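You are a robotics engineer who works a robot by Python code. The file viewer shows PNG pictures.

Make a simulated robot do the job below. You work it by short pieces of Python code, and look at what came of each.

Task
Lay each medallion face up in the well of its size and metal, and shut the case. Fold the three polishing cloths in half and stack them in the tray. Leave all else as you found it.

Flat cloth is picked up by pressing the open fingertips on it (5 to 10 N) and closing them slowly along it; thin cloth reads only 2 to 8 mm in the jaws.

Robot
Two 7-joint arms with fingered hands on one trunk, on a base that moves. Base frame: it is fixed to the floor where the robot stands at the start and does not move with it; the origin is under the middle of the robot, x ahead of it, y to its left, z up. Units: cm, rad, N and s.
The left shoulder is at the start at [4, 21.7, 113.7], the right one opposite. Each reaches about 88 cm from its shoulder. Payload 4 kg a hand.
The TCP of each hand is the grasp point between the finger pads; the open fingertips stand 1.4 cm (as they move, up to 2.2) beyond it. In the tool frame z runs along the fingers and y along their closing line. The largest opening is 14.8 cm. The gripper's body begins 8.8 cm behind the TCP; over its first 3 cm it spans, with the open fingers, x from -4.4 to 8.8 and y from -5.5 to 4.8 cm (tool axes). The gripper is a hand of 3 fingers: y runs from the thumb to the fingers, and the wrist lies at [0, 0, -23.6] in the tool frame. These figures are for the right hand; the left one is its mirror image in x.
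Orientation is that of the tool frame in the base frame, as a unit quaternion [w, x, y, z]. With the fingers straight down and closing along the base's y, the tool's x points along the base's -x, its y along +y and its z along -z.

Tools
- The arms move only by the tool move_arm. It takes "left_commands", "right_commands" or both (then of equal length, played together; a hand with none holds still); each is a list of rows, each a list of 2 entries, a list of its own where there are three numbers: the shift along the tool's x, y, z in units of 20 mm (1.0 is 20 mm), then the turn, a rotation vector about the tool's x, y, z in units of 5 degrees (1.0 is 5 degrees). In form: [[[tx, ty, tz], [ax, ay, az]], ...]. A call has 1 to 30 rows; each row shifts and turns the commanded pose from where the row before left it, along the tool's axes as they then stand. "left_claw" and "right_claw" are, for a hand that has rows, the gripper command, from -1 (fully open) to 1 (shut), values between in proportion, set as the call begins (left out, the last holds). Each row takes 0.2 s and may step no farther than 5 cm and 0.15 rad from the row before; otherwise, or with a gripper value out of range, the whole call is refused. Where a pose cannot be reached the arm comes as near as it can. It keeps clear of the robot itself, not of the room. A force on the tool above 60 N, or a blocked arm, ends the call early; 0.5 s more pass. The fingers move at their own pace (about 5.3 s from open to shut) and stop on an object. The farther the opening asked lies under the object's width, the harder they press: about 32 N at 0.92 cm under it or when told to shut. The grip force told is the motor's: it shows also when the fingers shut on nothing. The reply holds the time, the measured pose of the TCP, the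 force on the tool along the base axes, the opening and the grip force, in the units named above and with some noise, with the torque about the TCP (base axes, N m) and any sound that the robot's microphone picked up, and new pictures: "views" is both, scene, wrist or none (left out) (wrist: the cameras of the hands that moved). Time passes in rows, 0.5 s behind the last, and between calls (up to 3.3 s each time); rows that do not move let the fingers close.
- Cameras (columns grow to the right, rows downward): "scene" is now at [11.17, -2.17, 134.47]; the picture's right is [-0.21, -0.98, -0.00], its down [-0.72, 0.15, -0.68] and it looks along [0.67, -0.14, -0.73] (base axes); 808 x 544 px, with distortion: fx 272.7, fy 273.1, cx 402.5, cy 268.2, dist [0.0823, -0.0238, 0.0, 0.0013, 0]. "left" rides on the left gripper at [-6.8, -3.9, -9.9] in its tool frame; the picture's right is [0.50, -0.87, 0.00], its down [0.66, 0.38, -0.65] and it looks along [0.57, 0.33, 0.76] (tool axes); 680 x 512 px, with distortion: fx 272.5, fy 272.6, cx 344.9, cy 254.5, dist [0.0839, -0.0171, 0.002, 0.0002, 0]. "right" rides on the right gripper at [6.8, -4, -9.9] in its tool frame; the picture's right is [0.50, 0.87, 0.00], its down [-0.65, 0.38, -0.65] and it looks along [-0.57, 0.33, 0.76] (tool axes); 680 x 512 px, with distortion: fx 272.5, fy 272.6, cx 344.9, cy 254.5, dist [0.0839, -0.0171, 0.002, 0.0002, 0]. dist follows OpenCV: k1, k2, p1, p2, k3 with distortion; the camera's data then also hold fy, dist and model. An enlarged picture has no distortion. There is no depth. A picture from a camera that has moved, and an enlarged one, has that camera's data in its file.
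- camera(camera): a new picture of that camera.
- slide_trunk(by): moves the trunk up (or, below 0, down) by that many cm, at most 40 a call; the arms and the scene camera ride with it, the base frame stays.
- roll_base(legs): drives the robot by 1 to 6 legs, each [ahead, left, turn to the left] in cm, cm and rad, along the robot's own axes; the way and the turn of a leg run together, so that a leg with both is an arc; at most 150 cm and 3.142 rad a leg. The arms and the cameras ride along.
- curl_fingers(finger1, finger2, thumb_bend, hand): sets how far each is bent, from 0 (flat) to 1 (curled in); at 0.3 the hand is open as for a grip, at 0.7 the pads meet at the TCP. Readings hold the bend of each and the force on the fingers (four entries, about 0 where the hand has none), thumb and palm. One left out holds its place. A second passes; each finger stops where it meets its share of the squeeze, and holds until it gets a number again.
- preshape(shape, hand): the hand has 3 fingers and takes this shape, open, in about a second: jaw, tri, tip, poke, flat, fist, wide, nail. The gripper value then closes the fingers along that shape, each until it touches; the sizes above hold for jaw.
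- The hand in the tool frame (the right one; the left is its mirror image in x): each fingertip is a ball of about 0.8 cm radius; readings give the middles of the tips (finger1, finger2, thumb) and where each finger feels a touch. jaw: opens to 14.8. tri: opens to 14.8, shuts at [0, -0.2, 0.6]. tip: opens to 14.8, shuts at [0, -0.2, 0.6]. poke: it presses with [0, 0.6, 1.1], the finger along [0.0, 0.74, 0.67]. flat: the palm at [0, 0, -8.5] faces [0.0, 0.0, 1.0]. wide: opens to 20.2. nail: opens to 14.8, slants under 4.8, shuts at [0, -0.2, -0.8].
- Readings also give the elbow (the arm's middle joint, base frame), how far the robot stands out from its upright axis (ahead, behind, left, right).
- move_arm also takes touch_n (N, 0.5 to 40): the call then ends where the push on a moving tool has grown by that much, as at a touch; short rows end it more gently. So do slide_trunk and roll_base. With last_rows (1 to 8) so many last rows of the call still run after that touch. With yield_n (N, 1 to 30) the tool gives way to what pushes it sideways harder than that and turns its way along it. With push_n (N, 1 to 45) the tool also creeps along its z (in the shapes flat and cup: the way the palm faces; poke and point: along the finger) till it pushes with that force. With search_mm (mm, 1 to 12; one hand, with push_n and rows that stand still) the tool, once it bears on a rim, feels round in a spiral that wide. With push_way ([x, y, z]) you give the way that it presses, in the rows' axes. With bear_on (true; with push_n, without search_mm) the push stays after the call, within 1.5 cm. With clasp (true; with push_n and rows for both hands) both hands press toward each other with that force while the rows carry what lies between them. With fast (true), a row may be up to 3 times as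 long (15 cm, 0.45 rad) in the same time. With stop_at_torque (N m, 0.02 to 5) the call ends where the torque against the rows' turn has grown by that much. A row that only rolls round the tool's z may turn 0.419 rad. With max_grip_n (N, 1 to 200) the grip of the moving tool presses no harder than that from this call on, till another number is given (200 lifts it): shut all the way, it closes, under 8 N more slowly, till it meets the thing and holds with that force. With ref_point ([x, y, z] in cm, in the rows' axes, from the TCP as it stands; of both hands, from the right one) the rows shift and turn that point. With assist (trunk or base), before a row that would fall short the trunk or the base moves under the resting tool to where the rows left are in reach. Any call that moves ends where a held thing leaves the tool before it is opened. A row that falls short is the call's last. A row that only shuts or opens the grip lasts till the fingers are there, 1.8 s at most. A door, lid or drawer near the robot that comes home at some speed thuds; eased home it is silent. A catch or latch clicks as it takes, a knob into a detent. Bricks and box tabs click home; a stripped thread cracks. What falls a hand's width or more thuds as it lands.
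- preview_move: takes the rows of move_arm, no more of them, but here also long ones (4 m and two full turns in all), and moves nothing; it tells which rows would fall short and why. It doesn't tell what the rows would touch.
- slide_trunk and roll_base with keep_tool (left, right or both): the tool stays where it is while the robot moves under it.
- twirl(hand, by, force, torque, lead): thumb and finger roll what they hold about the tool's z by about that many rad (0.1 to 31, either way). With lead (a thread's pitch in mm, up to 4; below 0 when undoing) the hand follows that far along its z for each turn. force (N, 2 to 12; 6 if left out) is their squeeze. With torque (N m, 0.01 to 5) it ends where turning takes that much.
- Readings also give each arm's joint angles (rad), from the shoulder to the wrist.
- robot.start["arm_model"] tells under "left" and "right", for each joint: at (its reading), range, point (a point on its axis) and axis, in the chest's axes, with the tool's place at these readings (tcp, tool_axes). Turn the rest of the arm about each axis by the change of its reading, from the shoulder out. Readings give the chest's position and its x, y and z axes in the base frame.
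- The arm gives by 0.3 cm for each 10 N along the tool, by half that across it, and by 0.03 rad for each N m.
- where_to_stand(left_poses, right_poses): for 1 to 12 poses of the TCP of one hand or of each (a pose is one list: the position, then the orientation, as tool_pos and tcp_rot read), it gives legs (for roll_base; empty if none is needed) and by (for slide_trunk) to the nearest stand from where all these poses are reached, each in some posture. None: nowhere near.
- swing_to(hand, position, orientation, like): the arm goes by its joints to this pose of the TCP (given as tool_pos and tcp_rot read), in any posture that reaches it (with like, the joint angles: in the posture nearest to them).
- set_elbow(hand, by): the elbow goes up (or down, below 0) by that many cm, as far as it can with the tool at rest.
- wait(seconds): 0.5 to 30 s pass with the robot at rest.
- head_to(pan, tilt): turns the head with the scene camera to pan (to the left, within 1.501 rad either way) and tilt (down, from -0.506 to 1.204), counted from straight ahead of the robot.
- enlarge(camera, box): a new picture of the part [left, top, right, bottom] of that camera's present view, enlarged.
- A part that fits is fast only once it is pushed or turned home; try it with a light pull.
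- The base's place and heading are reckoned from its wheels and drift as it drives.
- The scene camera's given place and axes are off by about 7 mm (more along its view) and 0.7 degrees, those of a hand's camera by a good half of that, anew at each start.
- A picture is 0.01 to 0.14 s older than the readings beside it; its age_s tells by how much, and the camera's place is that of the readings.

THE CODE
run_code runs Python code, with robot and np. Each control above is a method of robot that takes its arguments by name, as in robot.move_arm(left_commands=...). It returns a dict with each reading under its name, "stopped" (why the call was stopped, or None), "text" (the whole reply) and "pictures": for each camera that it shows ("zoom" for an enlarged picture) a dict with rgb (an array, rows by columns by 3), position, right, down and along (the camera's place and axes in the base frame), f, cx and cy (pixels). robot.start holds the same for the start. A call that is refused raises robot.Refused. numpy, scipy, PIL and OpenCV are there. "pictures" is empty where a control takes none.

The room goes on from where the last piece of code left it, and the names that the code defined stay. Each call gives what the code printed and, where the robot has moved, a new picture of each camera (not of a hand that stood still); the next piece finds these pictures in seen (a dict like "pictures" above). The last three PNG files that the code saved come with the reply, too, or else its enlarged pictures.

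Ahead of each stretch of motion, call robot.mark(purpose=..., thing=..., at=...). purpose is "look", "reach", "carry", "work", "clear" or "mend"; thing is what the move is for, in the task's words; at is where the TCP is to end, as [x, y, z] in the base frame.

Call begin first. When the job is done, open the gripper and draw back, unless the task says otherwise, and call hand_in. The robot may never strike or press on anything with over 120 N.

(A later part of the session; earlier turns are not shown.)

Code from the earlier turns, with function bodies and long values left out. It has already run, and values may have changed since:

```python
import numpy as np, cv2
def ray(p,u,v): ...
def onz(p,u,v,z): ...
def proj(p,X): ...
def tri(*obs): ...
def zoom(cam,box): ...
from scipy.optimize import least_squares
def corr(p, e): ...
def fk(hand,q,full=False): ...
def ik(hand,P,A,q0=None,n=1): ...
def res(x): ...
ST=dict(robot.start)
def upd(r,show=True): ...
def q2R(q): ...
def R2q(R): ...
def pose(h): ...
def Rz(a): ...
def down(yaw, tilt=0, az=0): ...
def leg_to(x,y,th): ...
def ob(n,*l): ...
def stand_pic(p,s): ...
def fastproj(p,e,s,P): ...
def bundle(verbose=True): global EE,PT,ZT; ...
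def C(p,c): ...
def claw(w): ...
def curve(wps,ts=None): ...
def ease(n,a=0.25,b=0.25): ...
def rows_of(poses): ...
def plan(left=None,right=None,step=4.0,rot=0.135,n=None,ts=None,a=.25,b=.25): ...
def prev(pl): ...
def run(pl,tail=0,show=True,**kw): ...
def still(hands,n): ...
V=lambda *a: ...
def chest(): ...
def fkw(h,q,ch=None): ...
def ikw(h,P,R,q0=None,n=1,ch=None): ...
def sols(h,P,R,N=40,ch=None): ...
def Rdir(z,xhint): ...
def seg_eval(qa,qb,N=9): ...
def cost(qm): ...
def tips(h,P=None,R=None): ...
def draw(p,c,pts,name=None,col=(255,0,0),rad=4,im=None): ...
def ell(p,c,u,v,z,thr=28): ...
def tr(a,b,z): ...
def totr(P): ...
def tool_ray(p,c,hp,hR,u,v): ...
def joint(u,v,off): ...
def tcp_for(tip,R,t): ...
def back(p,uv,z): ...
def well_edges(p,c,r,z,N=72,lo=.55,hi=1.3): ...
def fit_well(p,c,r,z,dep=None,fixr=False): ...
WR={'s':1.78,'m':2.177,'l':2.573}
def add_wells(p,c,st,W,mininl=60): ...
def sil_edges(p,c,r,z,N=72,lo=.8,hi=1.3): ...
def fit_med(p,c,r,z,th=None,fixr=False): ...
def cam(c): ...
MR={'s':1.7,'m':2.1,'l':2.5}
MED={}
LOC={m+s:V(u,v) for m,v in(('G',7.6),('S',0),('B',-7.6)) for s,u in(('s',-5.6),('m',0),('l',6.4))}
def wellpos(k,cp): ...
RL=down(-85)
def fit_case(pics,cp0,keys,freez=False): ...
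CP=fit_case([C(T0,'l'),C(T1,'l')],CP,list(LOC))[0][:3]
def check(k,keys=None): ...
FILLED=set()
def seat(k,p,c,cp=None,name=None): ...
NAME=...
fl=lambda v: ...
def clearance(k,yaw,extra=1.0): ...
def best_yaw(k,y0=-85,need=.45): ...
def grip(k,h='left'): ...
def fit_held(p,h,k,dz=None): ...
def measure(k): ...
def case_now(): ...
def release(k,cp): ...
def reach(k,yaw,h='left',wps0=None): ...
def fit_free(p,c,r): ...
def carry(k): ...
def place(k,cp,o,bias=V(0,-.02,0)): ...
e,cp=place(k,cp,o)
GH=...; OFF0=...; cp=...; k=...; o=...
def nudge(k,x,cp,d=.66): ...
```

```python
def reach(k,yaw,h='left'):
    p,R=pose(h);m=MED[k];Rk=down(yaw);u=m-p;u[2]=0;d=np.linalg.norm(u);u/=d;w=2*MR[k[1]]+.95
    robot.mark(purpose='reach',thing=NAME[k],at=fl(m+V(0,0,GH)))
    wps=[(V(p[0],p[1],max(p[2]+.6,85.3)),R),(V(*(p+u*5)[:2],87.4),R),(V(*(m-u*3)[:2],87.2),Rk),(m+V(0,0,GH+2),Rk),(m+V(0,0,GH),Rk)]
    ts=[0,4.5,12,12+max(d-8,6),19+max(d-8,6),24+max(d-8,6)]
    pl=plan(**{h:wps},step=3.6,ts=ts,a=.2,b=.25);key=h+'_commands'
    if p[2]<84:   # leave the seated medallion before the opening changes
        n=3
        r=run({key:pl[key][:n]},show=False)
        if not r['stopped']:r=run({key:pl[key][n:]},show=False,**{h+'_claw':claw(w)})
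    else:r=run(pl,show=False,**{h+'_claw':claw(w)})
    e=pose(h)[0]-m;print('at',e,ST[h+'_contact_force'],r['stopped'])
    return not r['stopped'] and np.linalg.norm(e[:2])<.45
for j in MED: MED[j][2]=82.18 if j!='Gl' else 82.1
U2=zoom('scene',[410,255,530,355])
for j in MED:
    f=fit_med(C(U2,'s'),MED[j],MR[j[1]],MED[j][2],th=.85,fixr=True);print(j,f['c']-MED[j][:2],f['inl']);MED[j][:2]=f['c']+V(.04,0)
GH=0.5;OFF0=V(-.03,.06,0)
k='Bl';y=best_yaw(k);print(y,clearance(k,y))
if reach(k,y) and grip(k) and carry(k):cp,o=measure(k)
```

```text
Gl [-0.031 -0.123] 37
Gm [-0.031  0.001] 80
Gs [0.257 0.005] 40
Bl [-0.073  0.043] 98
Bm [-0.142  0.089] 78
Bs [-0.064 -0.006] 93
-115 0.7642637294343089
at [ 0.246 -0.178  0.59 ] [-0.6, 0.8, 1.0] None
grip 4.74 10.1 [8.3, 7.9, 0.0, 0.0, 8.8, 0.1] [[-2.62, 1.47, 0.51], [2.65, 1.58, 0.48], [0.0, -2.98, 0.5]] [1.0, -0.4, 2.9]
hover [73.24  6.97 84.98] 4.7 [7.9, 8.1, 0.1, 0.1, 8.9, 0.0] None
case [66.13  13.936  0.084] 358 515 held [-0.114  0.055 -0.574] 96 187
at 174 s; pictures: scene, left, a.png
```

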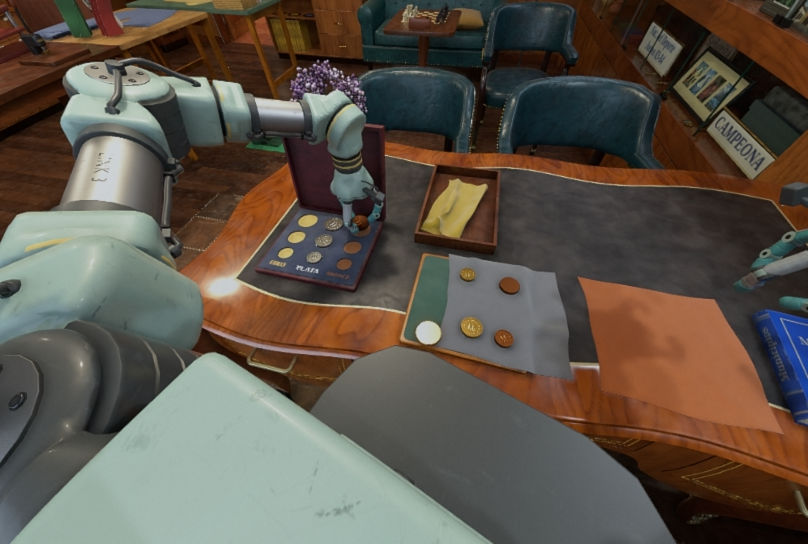

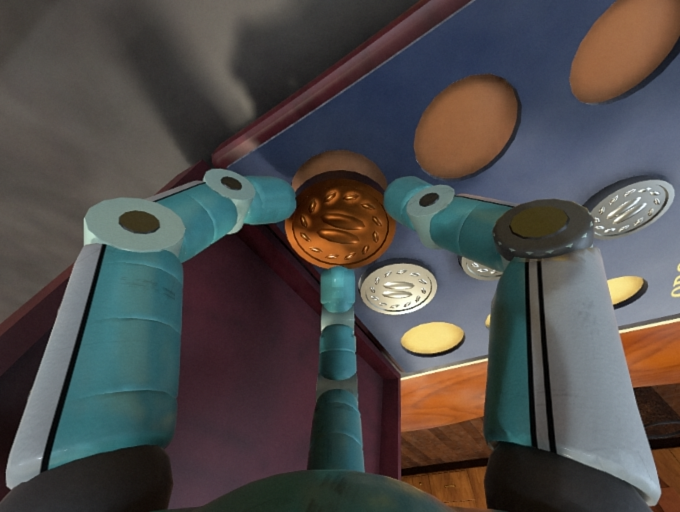

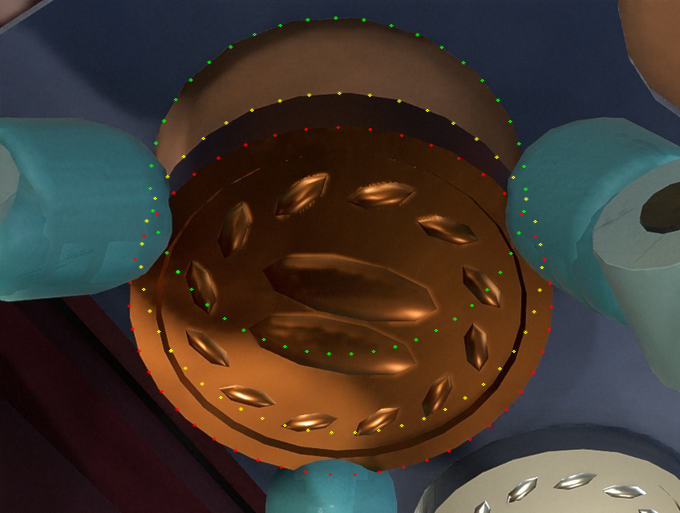

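```python
def same(p,ref):
    q=dict(p)
    for kk in('position','right','down','along'):q[kk]=ref[kk]
    return q
def camA(q): return np.stack([q['right'],q['down'],q['along']],1)
HC={}
def look(k,held=False,show=True):
    a=cam('left');b=same(zoom('left',[190,50,490,340]),a);qa=C(a,'l')
    free=[x for x in LOC if x not in FILLED]
    cp,n,m=fit_case([qa,C(b,'l')],CP,free)
    P,R=pose('left')
    if held:
        b2=same(zoom('left',[275,145,405,280]),a);o,n2,m2=fit_held(C(b2,'l'),'left',k);HC[k]=camA(qa).T@(P+o-qa['position']);print('held',o,n2,m2)
        t=np.linspace(0,6.283,48);ring=np.c_[np.cos(t),np.sin(t),0*t]
        im=draw(b2,'l',ring*MR[k[1]]+P+o,rad=1);draw(b2,'l',ring*MR[k[1]]+P+o-V(0,0,.85),col=(255,255,0),rad=1,im=im);draw(b2,'l',ring*WR[k[1]]+wellpos(k,cp[:3]),'h.png',col=(0,255,0),rad=1,im=im)
    X=qa['position']+camA(qa)@HC[k];e=X-wellpos(k,cp[:3]);print('case',cp[:3],n,m,'P',P,'err',e[:2],ST['left_contact_force'])
    return e,cp[:3],n
def place(k,e,bias=V(0,-.02,0)):
    P,R=pose('left');t=P-e+bias;t[2]=83.25
    robot.mark(purpose='carry',thing=NAME[k],at=fl(t))
    run(plan(left=[(t+V(0,0,.7),RL),(t,RL)],n=5),show=False)
    for it in range(3):
        e,cp,n=look(k)
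        if np.linalg.norm(e[:2])<.06 or n<80 or it==2:break
        P,R=pose('left');t=P-.8*V(e[0],e[1],0);t[2]=min(P[2],83.28)
        run(plan(left=[(t,RL)],n=1),show=False)
    return e,cp
def release(k,cp):
    robot.mark(purpose='clear',thing=NAME[k],at=fl(pose('left')[0]+V(0,0,4)))
    run(still(['left'],2),show=False,left_claw=claw(2*MR[k[1]]+.7))
    z=zoom('left',[270,135,410,285]);x=seat(k,z,'l',cp,'a.png')
    ok=abs(x[2])<.09 and np.abs(np.degrees(x[3:])).max()<2
    if ok:FILLED.add(k);MED.pop(k,None)
    print('seated',ok);return ok,x
e,cp,n=look(k,True)
e,cp=place(k,e)
if np.linalg.norm(e[:2])<.075: ok,x=release(k,cp)
```

```text
held [-0.115  0.054 -0.574] 97 188
case [66.129 13.937  0.084] 399 569 P [73.24  6.97 84.98] err [-0.022  0.12 ] [-0.5, 0.8, -1.9]
case [66.183 13.92   0.082] 169 415 P [73.3   6.76 83.29] err [-0.002 -0.038] [-0.3, 0.6, -0.8]
Bl off [-0.057 -0.037] height over seat -0.00 tilt deg [ 0.107 -0.143] inl 116 156
seated True
at 176 s; pictures: scene, left, h.png, a.png
```

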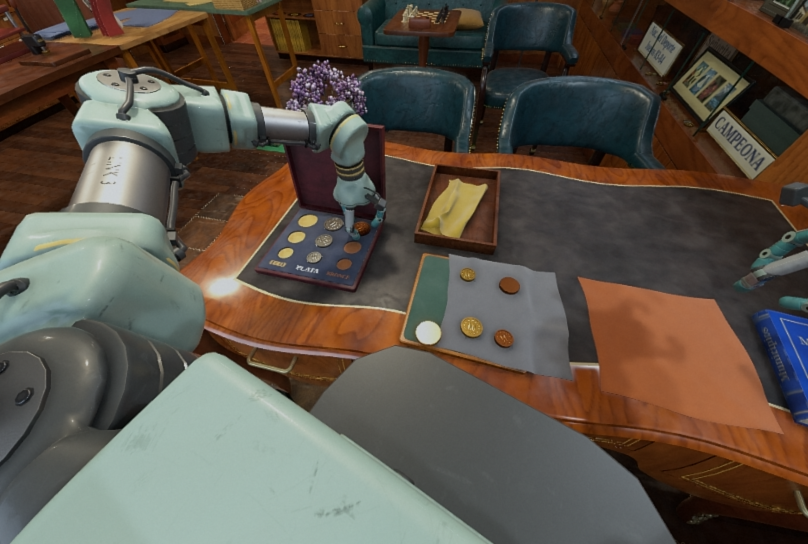

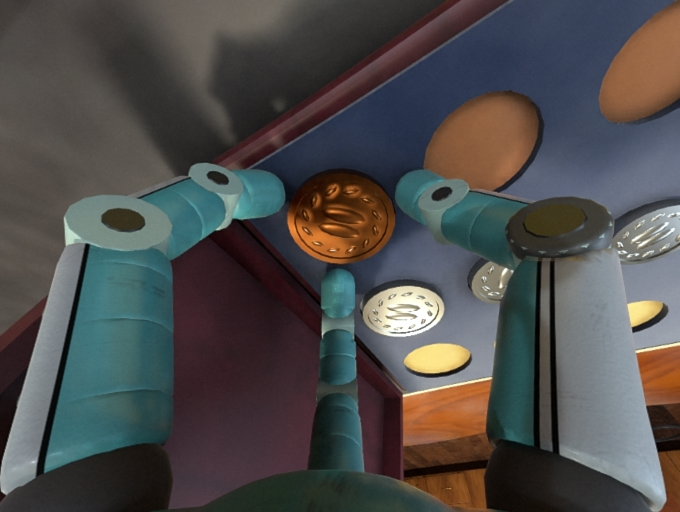

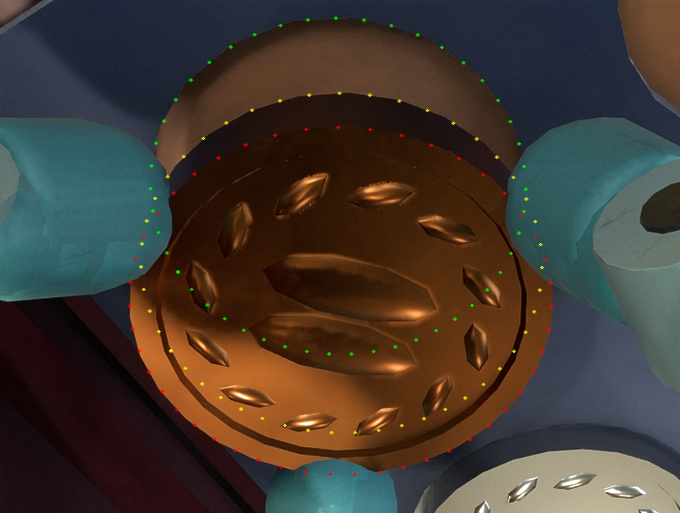

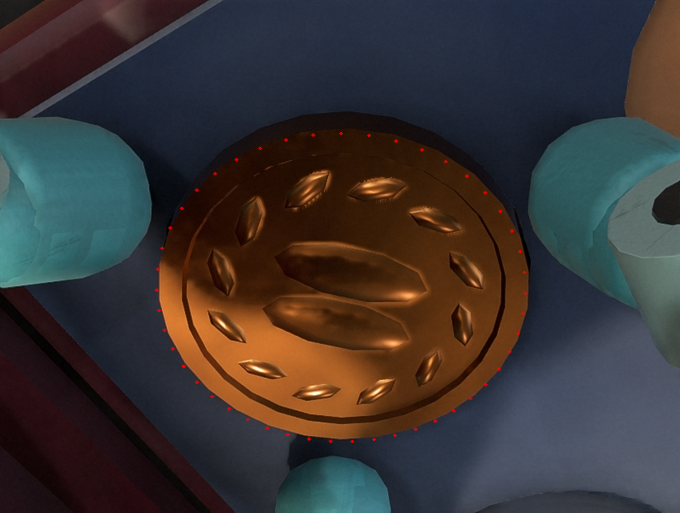

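```python
H=V(58,-27,100);AZ=80
RRh=down(-100,90,AZ+180)
def fdirs(R): return [R@V(np.cos(a),np.sin(a),0) for a in np.radians([-90,30,150])]
for yl in(-100,-70,-40):
    R_=down(yl,90,AZ);print(yl,round(float(np.degrees(np.arccos(max(a@b for a in fdirs(RRh) for b in fdirs(R_)))))),R_@V(-6.8,-4,0),RRh@V(6.8,-4,0))
RLh=down(-100,90,AZ);ax=RRh[:,2]
k='Bm';m=MED[k];pL,R_=pose('left')
wl=[(pL+V(0,0,2.2),RL),(V(70,3,90),down(-88,15,AZ)),(H+ax*15,RLh)]
wr=[(V(67.5,-42,91),down(-112)),(m+V(0,0,3),down(-100)),(m+V(0,0,.5),down(-100))]
pl=plan(left=wl,right=wr,step=3.6,ts={'left':[0,.12,.3,1],'right':[0,.58,.88,1]})
prev(pl)
full=plan(left=wl+[(H+ax*15,RLh),(H+ax*15,RLh),(H+ax*1.92,RLh)],right=wr+[(m+V(0,0,5),down(-100)),(H,RRh),(H,RRh)],n=30,ts=[0,.1,.3,1,1.1,2,2.4],a=.01,b=.01)
r=prev(full)
```

```text
-100 0 [-3.939  0.695  6.8  ] [-3.939  0.695  6.8  ]
-70 30 [-0.063  0.011  7.889] [-3.939  0.695  6.8  ]
-40 60 [ 3.83  -0.675  6.864] [-3.939  0.695  6.8  ]
18 rows: left hand would fall short: row 9, 10, 11, 12, 13, 14, 15, 16, 17 (row 9: joint 7 at its end (1 is at the shoulder); short by 0.6 cm and 0.035 rad; another posture of the arm reaches the last pose; with assist the robot looks for a place from which the rows are in reach)
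left fingertips at the last pose, as now bent (base frame): [[62.3, -13.0, 103.1], [62.3, -13.1, 96.9], [57.0, -12.2, 99.9]]
right fingertips at the last pose, as now bent (base frame): [[69.2, -29.1, 82.1], [68.2, -34.8, 82.1], [63.7, -31.1, 82.1]]
30 rows: left hand would fall short: row 12, 13, 14, 15, 16, 17, 18, 19, 20, 21, 22, 23, 24, 25, 26, 27 (row 12: joint 7 at its end (1 is at the shoulder); short by 0.8 cm and 0.157 rad; another posture of the arm reaches the last pose; with assist the robot looks for a place from which the rows are in reach)
left fingertips at the last pose, as now bent (base frame): [[60.1, -25.9, 103.0], [60.1, -26.0, 96.8], [54.7, -25.1, 99.9]]
right fingertips at the last pose, as now bent (base frame): [[59.7, -26.8, 102.9], [59.7, -26.8, 97.1], [54.8, -25.9, 100.0]]
at 176 s; pictures: scene
```

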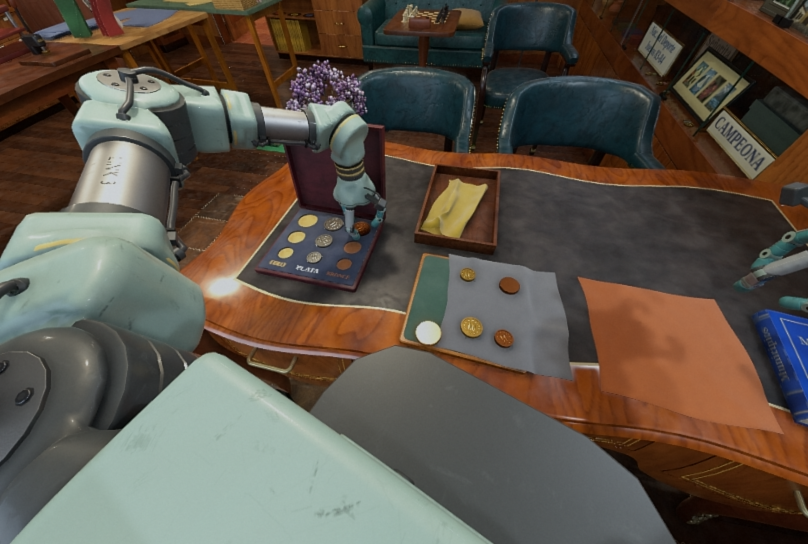

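```python
RLh=down(-40,90,AZ)
wl=[(pL+V(0,0,2.2),RL),(V(69,3,90),down(-76,15,AZ)),(H+ax*15,RLh)]
pl=plan(left=wl,right=wr,step=3.6,ts={'left':[0,.12,.32,1],'right':[0,.58,.88,1]})
prev(pl)
full=plan(left=wl+[(H+ax*15,RLh),(H+ax*15,RLh),(H+ax*1.92,RLh)],right=wr+[(m+V(0,0,5),down(-100)),(H,RRh),(H,RRh)],n=30,ts=[0,.1,.3,1,1.1,2,2.4],a=.01,b=.01)
r=prev(full)
for h,P_,R_ in(('left',H+ax*15,RLh),('left',H+ax*2,RLh),('right',H,RRh)):
    e,q=ikw(h,P_,R_,ST[h+'_joint angles']);print(e,q,fkw(h,q)[2][3])
```

```text
20 rows: every row is in reach
left fingertips at the last pose, as now bent (base frame): [[64.1, -13.3, 99.9], [58.8, -12.5, 96.8], [58.8, -12.5, 103.0]]
right fingertips at the last pose, as now bent (base frame): [[69.2, -29.1, 82.1], [68.2, -34.8, 82.1], [63.8, -31.1, 82.1]]
30 rows: every row is in reach
left fingertips at the last pose, as now bent (base frame): [[61.8, -26.2, 99.9], [56.5, -25.4, 96.8], [56.5, -25.4, 103.0]]
right fingertips at the last pose, as now bent (base frame): [[59.7, -26.8, 102.9], [59.7, -26.8, 97.1], [54.8, -25.9, 100.0]]
0.0005739762187073068 [ 1.117  1.223 -1.425  1.793 -0.383  1.175 -2.698] [ 43.257  27.416 107.125]
7.000820077366512e-05 [ 1.02   0.988 -1.287  1.976 -0.458  0.714 -2.365] [ 48.108  22.044 102.374]
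6.531479390684728e-05 [ 0.737  0.622 -0.871  1.996 -1.27   0.736 -2.72 ] [ 34.49  -68.664  92.068]
at 176 s; pictures: scene
```

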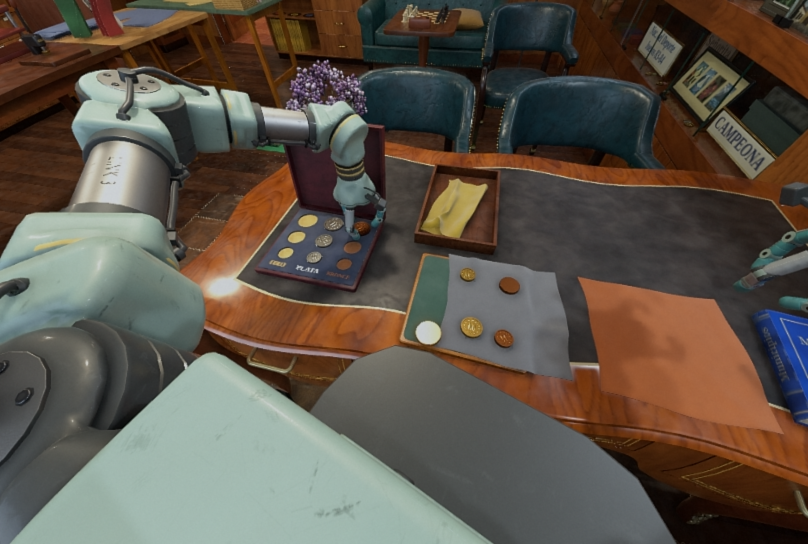

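```python
pl=plan(left=wl,right=wr[:2],step=3.6,ts={'left':[0,.12,.32,1],'right':[0,.66,1]})
robot.mark(purpose='reach',thing=NAME[k],at=fl(m+V(0,0,.55)))
r=run(pl,right_claw=claw(5.2))
b=zoom('right',[270,120,430,270])
f=fit_med(C(b,'r'),m,2.1,82.18,th=.85,fixr=True);print(m,f,fit_free(C(b,'r'),m,2.1),np.mean(tips('right'),0),ST['right_elbow'],ST['left_elbow'])
```

```text
t=181.4 stop=None
 left p=[ 60.64 -12.13  99.91] F=[3.2 1.8 2.3] w=5.70 g=0.0 ff=[0.1, 0.0, 0.1, 0.1, 0.0, 0.0]
 right p=[ 66.98 -31.64  85.16] F=[ 0.2 -0.6  0.3] w=5.09 g=0.0 ff=[0.1, 0.0, 0.1, 0.0, 0.0, 0.1] 
[ 67.015 -31.641  82.18 ] {'c': array([ 66.978, -31.643]), 'r': np.float64(2.1), 'th': np.float64(0.9), 'n': 101, 'inl': 38} (array([ 67.086, -31.782,  81.88 ]), 120, 170) [ 66.981 -31.615  84.513] [51.7, -54.2, 115.9] [43.3, 27.3, 108.7]
at 181 s; pictures: scene, right, left, 244_zoom.png
```

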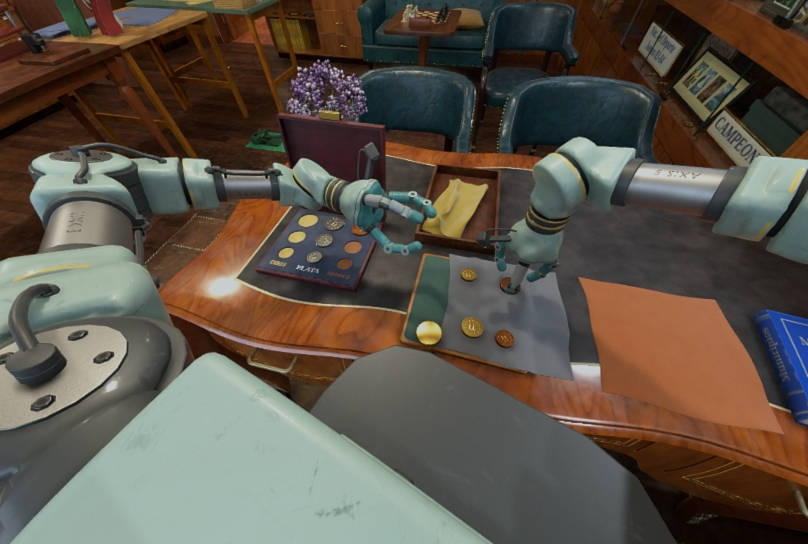

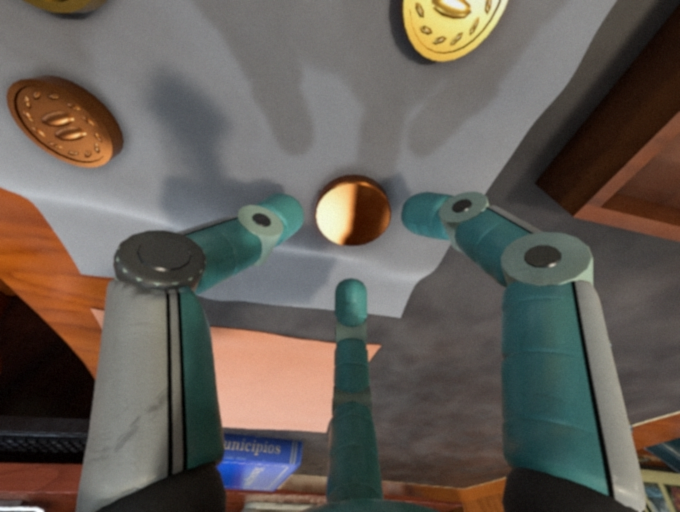

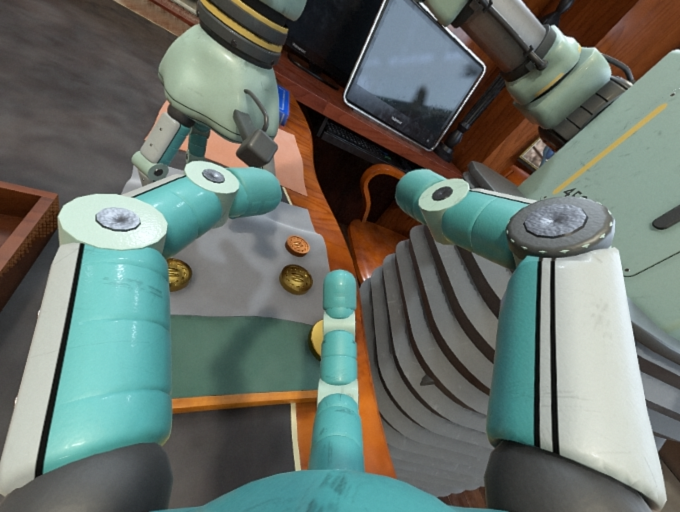

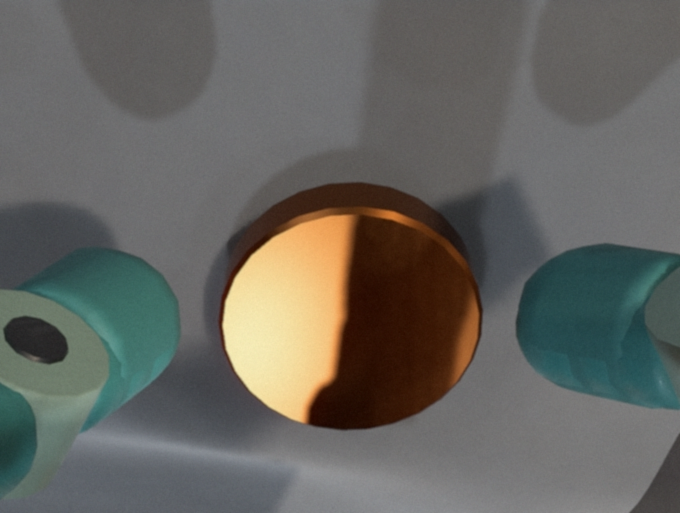

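```python
Rk=down(-100);t=V(67.03,-31.7,82.72)
r=run(plan(right=[(t,Rk)],n=4),show=False,right_claw=claw(4.9))
r=run(still(['right'],2),push_n=4.5)
r=run(still(['right'],4),push_n=4,right_claw=claw(3.4),max_grip_n=10);print(ST['right_fingertips'])
robot.mark(purpose='carry',thing=NAME[k],at=fl(H))
p,R=pose('right');r=run(plan(right=[(p+V(0,0,2),R)],n=4),tail=1);print(ST['right_fingertips'])
b2=zoom('right',[285,145,415,280]);print(fit_held(C(b2,'r'),'right',k))
```

```text
t=183.8 stop=None
 left p=[ 60.64 -12.13  99.91] F=[3.6 1.8 2.5] w=5.70 g=0.0 ff=[0.0, 0.0, 0.0, 0.0, 0.0, 0.1]
 right p=[ 67.04 -31.69  82.63] F=[ 0.9 -0.5  4.5] w=4.93 g=0.1 ff=[0.1, 0.0, 0.1, 0.0, 0.1, 0.1] 
t=185.3 stop=None
 left p=[ 60.63 -12.13  99.92] F=[3.4 2.  2.5] w=5.70 g=0.0 ff=[0.0, 0.1, 0.1, 0.1, 0.0, 0.0]
 right p=[ 67.05 -31.76  82.57] F=[ 0.7 -1.2  4. ] w=4.00 g=9.9 ff=[8.6, 8.0, 0.0, 0.0, 7.9, 0.0] 
[[2.28, 1.28, 0.48], [-2.22, 1.26, 0.57], [0.05, -2.62, 0.51]]
t=186.8 stop=None
 left p=[ 60.65 -12.13  99.91] F=[3.3 2.  2.2] w=5.70 g=0.0 ff=[0.0, 0.1, 0.0, 0.0, 0.1, 0.0]
 right p=[ 66.99 -31.75  84.42] F=[ 0.2 -0.1 -1. ] w=4.00 g=10.3 ff=[8.3, 8.2, 0.0, 0.1, 7.8, 0.1] 
[[2.28, 1.28, 0.48], [-2.22, 1.26, 0.57], [0.05, -2.62, 0.51]]
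(array([-4.778,  6.158,  9.614]), 167, 167)
at 187 s; pictures: scene, right, 250_zoom.png
```

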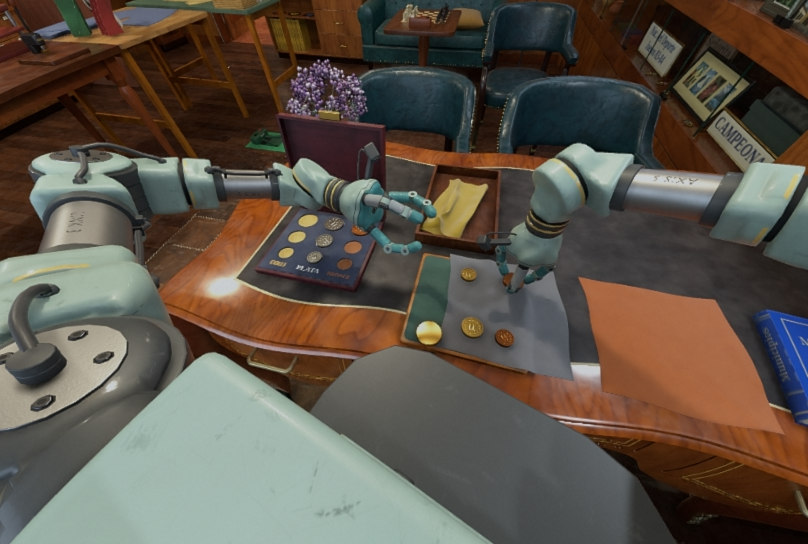

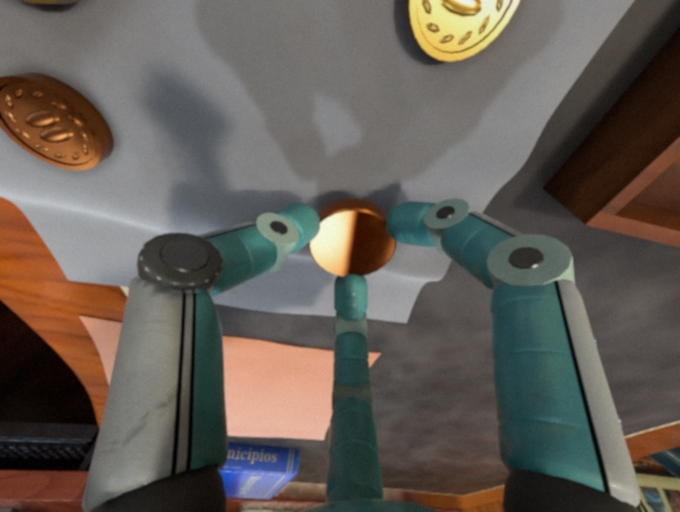

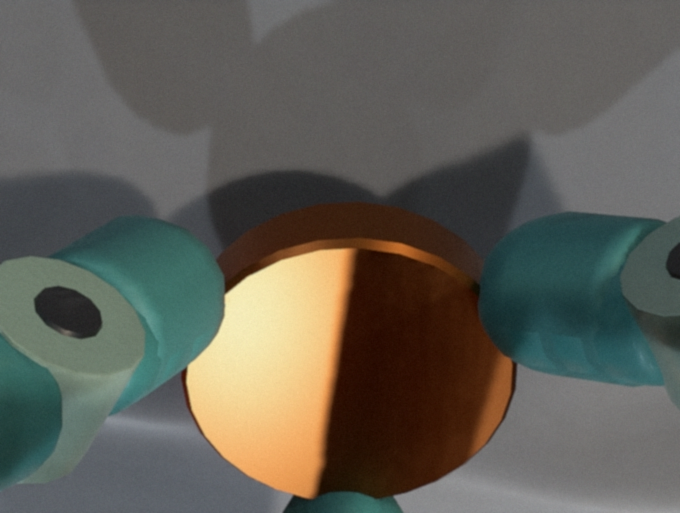

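```python
p,R=pose('right')
pl=plan(right=[(V(65,-33,91),down(-100,25,AZ+180)),(H,RRh)],left=[(H+ax*15,RLh),(H+ax*5.5,RLh)],step=2.0,rot=.11,ts={'right':[0,.36,1],'left':[0,.5,1]})
r=prev(pl)
if 'every row' in r['text']:
    r=run(pl,tail=1);print(ST['right_elbow'],ST['right_fingertips'])
    HO=zoom('left',[270,115,410,255])
```

```text
20 rows: every row is in reach
left fingertips at the last pose, as now bent (base frame): [[62.5, -22.8, 100.1], [57.1, -22.0, 96.9], [57.1, -21.9, 103.2]]
right fingertips at the last pose, as now bent (base frame): [[59.4, -26.8, 102.3], [59.4, -26.8, 97.7], [55.5, -26.1, 100.0]]
t=191.2 stop=None
 left p=[ 59.02 -21.63 100.04] F=[3.9 1.4 3.6] w=5.70 g=0.0 ff=[0.1, 0.0, 0.1, 0.0, 0.0, 0.0]
 right p=[ 58.04 -27.08 100.  ] F=[-1.1 -2.6 -4.1] w=4.00 g=9.9 ff=[8.2, 8.7, 0.0, 0.1, 8.0, 0.0] 
[34.9, -70.2, 93.6] [[2.28, 1.28, 0.48], [-2.22, 1.26, 0.57], [0.05, -2.62, 0.51]]
at 191 s; pictures: scene, right, left, 254_zoom.png
```

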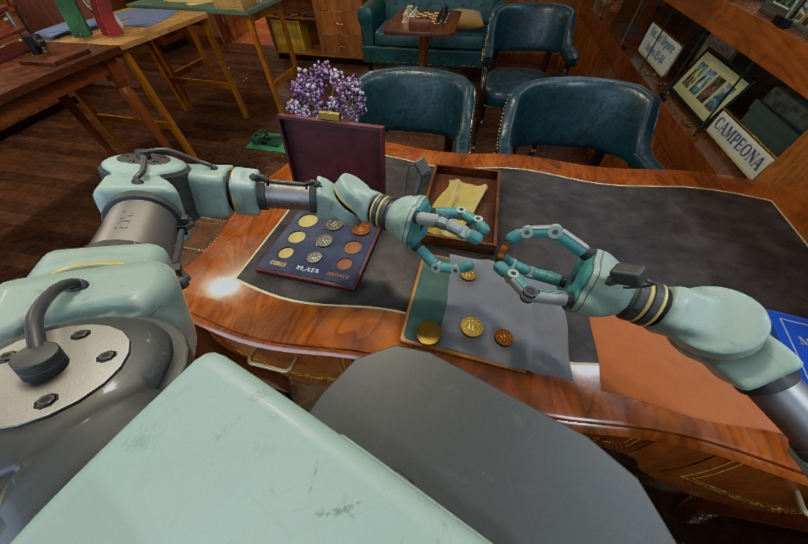

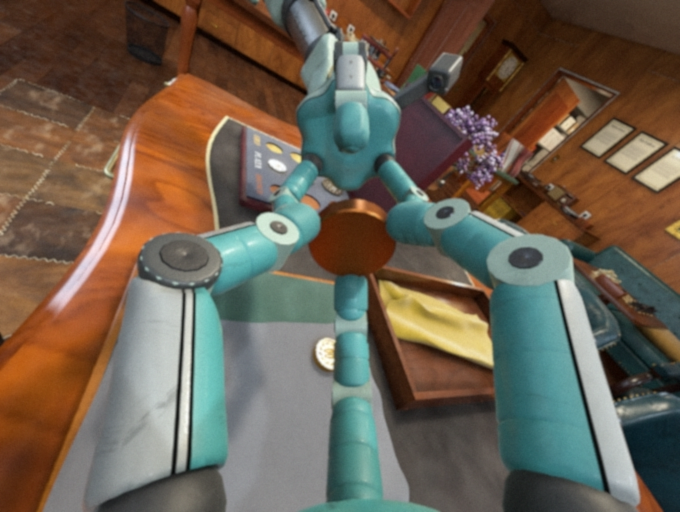

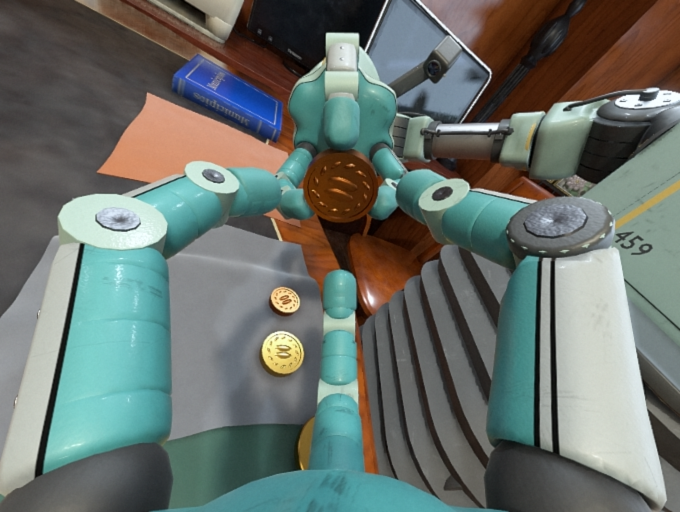

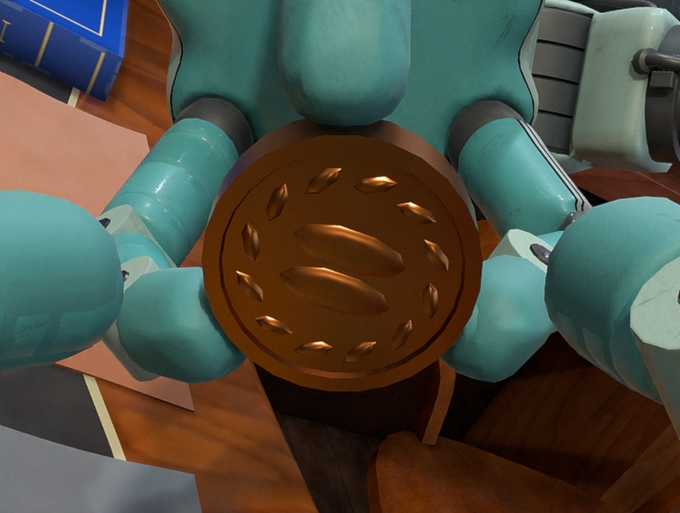

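```python
def virt(p,c,h):
    q=C(p,c);P,R=pose(h);M=RL@R.T;q['position']=M@(q['position']-P)
    for kk in('right','down','along'):q[kk]=M@q[kk]
    return q,M
def fit_b(p,c,r,span=.5):
    uv=sil_edges(p,c,r,c[2],N=140,lo=.82,hi=1.35);T=back(p,uv,c[2])[:,:2];D=back(p,uv,c[2]-1)[:,:2]-T
    def f(x):
        a=np.linalg.norm(T+D*x[2]-x[:2],axis=1)-r;b=np.minimum(a,np.linalg.norm(T+D*(x[2]+.85)-x[:2],axis=1)-r)
        return np.where(abs(a)<abs(b),a,b)
    best=None;lo_=[c[0]-span,c[1]-span,-span-.2];hi_=[c[0]+span,c[1]+span,span+.2]
    for d0 in(-.3,-.15,0,.15,.3):
        for sx,sy in((0,0),(.15,0),(-.15,0),(0,.15),(0,-.15)):
            x=[c[0]+sx,c[1]+sy,d0]
            for sc in(.04,.012):s=least_squares(f,x,loss='cauchy',f_scale=sc,bounds=(lo_,hi_));x=s.x
            if best is None or s.cost<best.cost:best=s
    x=best.x;return V(x[0],x[1],c[2]-x[2]),int((abs(best.fun)<.025).sum()),len(uv)
def fit_held(p,h,k,dz=None):
    P,R=pose(h);X,n,m=fit_b(p,P+OFF0-V(0,0,.6),MR[k[1]]);return X-P,n,m
def facing(k,pic):
    q,M=virt(pic,'l','left');P,R=pose('left');Pr,Rr=pose('right');c0=M@(Pr+Rr[:,2]*1.35-P)
    X,n,m=fit_b(q,c0,MR[k[1]],.7);print('expected',c0,'seen',X,n,m)
    t=np.linspace(0,6.283,48);ring=np.c_[np.cos(t),np.sin(t),0*t]*MR[k[1]]+X;draw(pic,'l',ring@M+P,'a.png',rad=1,col=(0,255,0))
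    return X,M
X,M=facing(k,HO)
```

```text
expected [ 0.035  0.052 -4.187] seen [-0.059  0.061 -4.312] 134 246
at 191 s; pictures: a.png
```

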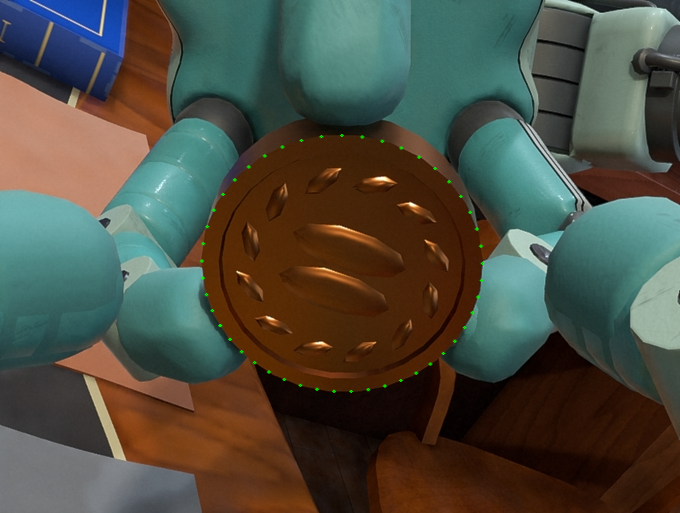

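```python
def take(k,X,M):
    P,R=pose('left');t=P+M.T@(X-V(-.06,.06,-.5))
    robot.mark(purpose='reach',thing=NAME[k],at=fl(t))
    run(plan(left=[(t,R)],n=6),show=False,left_claw=claw(2*MR[k[1]]+.9))
    b=zoom('left',[275,145,405,280]);q,M2=virt(b,'l','left');X2,n,m=fit_b(q,V(-.06,.06,-.5),MR[k[1]]);print('before closing',X2,n,m)
    if np.linalg.norm(X2-V(-.06,.06,-.5))>.22:return False
    ok=grip(k);print(ST['right_width'],ST['right_finger forces'],ST['right_contact_force']);return ok
ok=take(k,X,M);z=zoom('left',[275,145,405,280])
```

```text
before closing [-0.057  0.047 -0.501] 99 265
grip 3.87 7.1 [5.3, 5.4, 0.1, 0.0, 5.8, 0.1] [[-2.32, 1.36, 0.46], [2.25, 1.25, 0.6], [-0.01, -2.62, 0.6]] [3.5, 1.8, 2.5]
4.0 [8.1, 9.2, 0.0, 0.0, 7.7, 0.1] [-0.6, -2.2, -4.5]
at 194 s; pictures: scene, right, left, 257_zoom.png, 259_zoom.png
```

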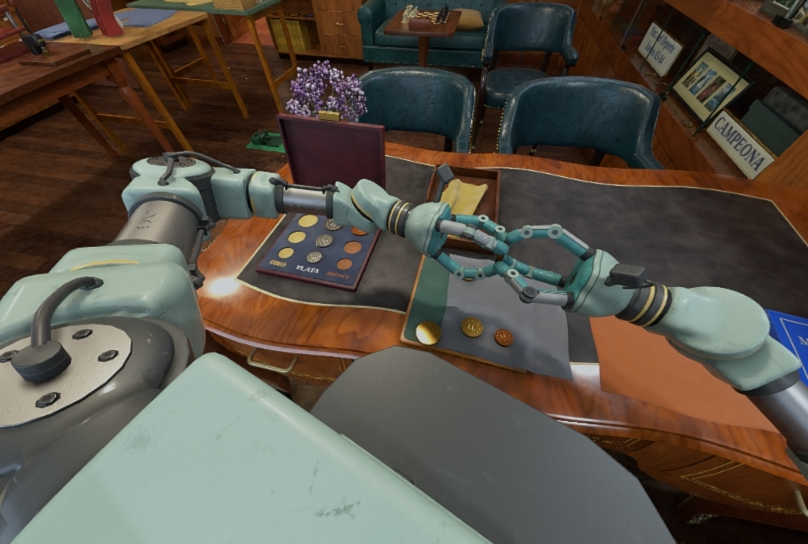

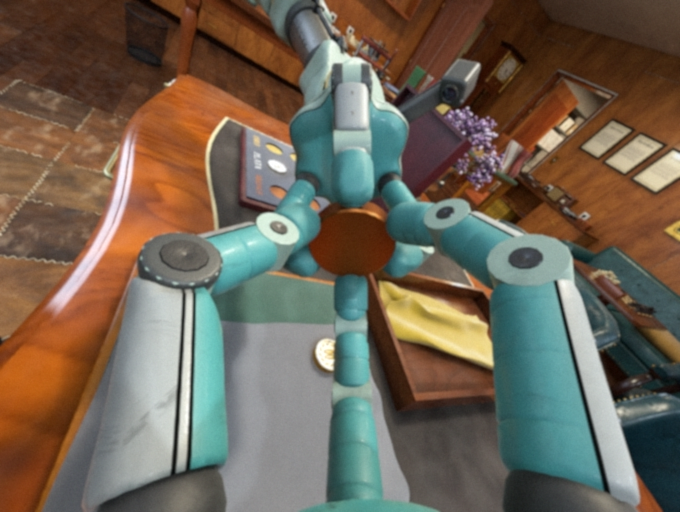

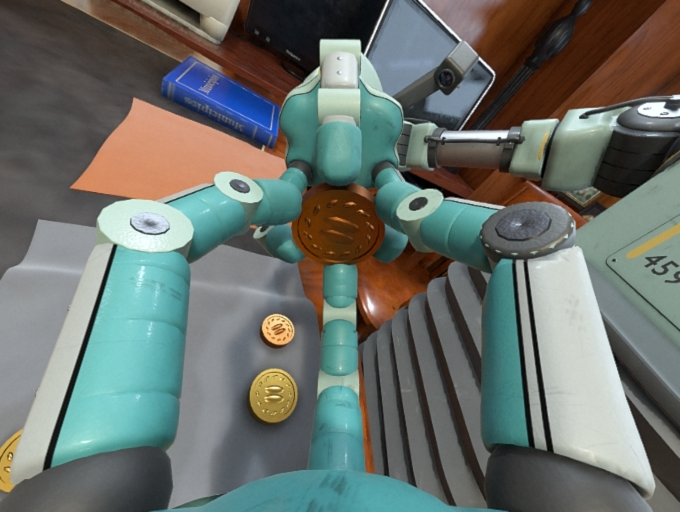

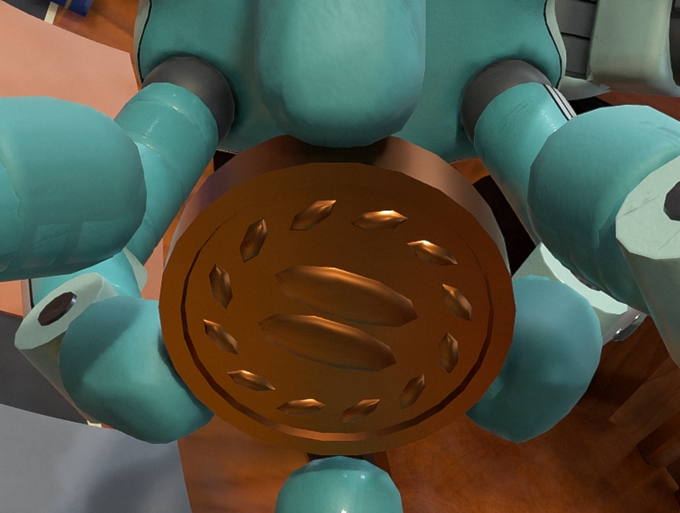

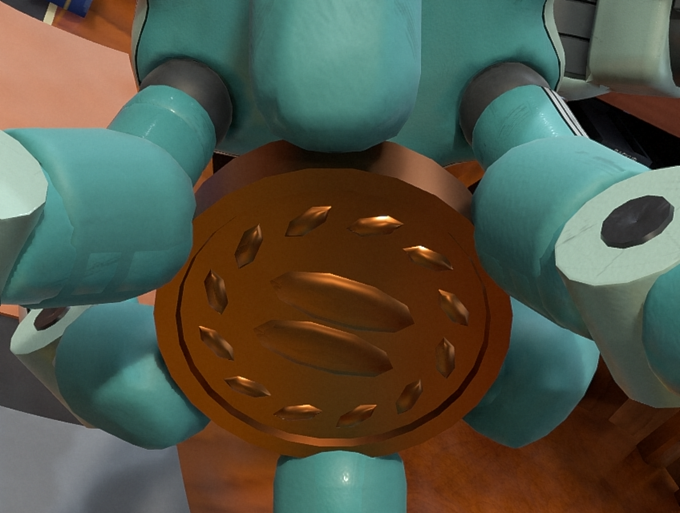

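```python
robot.mark(purpose='carry',thing=NAME[k],at=fl(wellpos(k,CP)+V(0,0,1.5)))
r=run(still(['right'],3),right_claw=claw(5.9))
pL,R_=pose('left');pR,Rr=pose('right');w=wellpos(k,CP)-OFF0;g=MED['Gl'];print(g)
wl=[(pL+ax*4,R_),(V(64,-4,92),down(-72,25,AZ)),(V(w[0],w[1]-.5,87),RL),(V(w[0],w[1],85.2),RL)]
wr=[(pR-ax*2,Rr),(V(53,-27,93),down(-100,35,AZ+180)),(V(g[0],g[1]-.6,88),down(-100)),(V(g[0],g[1],85.3),down(-100))]
pl=plan(left=wl,right=wr,step=2.6,rot=.12,ts=[0,.14,.66,.9,1],a=.15)
r=prev(pl)
if 'every row' in r['text'] and ST['left_grasp_force']>5:
    r=run(pl);print(ST['right_elbow'],ST['left_fingertips'])
    if not r['stopped']:e,cp,n=look(k,True)
```

```text
t=195.9 stop=None
 left p=[ 58.31 -25.38 100.07] F=[4.1 2.  2.3] w=3.90 g=6.8 ff=[5.5, 6.0, 0.0, 0.1, 5.6, 0.0]
 right p=[ 58.03 -27.08 100.01] F=[-1.3 -2.5 -3.2] w=5.95 g=0.1 ff=[0.0, 0.0, 0.1, 0.1, 0.0, 0.1] 
[ 50.435 -17.903  82.1  ]
26 rows: every row is in reach
left fingertips at the last pose, as now bent (base frame): [[68.5, 4.0, 84.7], [68.0, 8.7, 84.7], [64.3, 6.1, 84.6]]
right fingertips at the last pose, as now bent (base frame): [[52.8, -15.0, 84.7], [51.6, -21.4, 84.7], [46.8, -17.2, 84.8]]
t=201.5 stop=None
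 left p=[66.86  6.34 85.19] F=[ 0.1  0.4 -0.2] w=3.87 g=7.1 ff=[4.8, 5.3, 0.0, 0.1, 6.2, 0.0]
 right p=[ 50.39 -17.84  85.35] F=[ 0.7 -0.4  0.7] w=5.98 g=0.0 ff=[0.0, 0.0, 0.0, 0.1, 0.0, 0.1] 
[52.6, -44.8, 116.2] [[-2.39, 1.31, 0.49], [2.32, 1.34, 0.56], [-0.01, -2.62, 0.6]]
held [-0.035 -0.018 -0.375] 111 242
case [66.204 13.932  0.083] 370 533 P [66.86  6.34 85.19] err [-0.01  -0.037] [0.1, 0.4, -0.2]
at 202 s; pictures: scene, right, left, h.png
```

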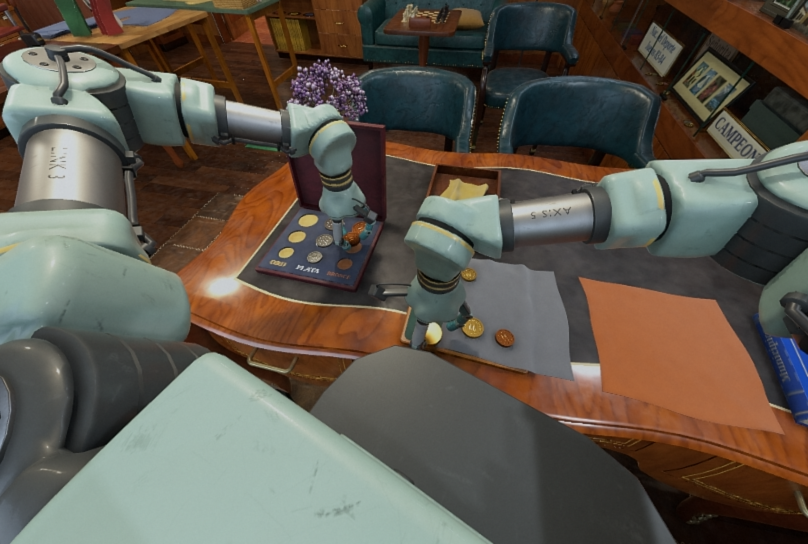

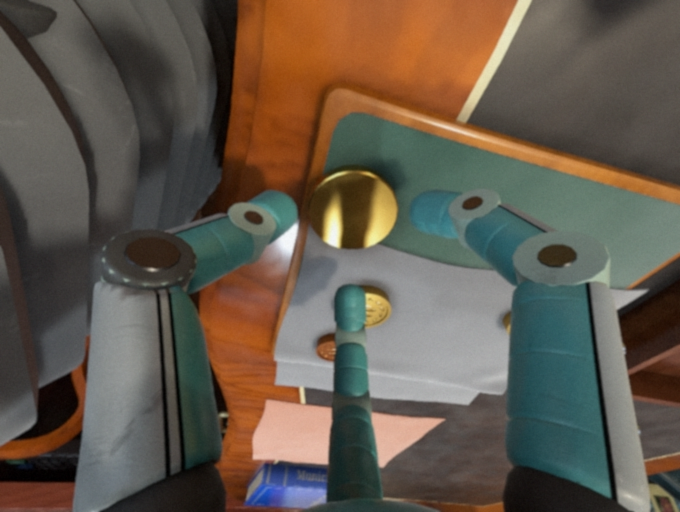

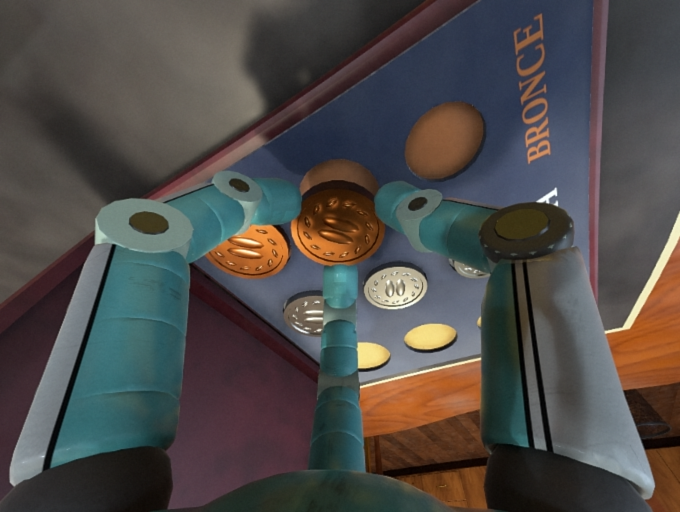

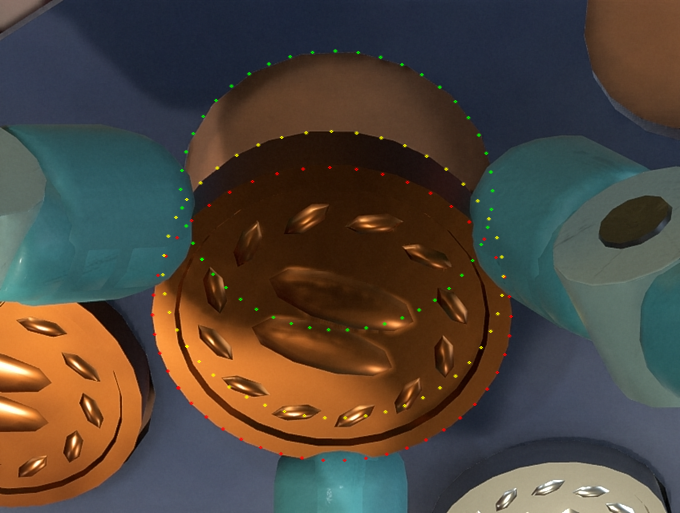

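```python
e,cp=place(k,e,V(0,0,0))
if np.linalg.norm(e[:2])<.075: ok,x=release(k,cp)
b=zoom('right',[270,120,430,280]);print(fit_b(C(b,'r'),g-V(0,0,.2),2.5))
```

```text
case [66.19  13.985  0.082] 227 417 P [66.87  6.36 83.29] err [ 0.025 -0.053] [0.4, 0.8, -0.6]
Bm off [ 0.077 -0.054] height over seat 0.02 tilt deg [ 0.076 -0.177] inl 116 168
seated True
(array([ 50.512, -18.027,  81.858]), 103, 213)
at 204 s; pictures: scene, left, a.png
```

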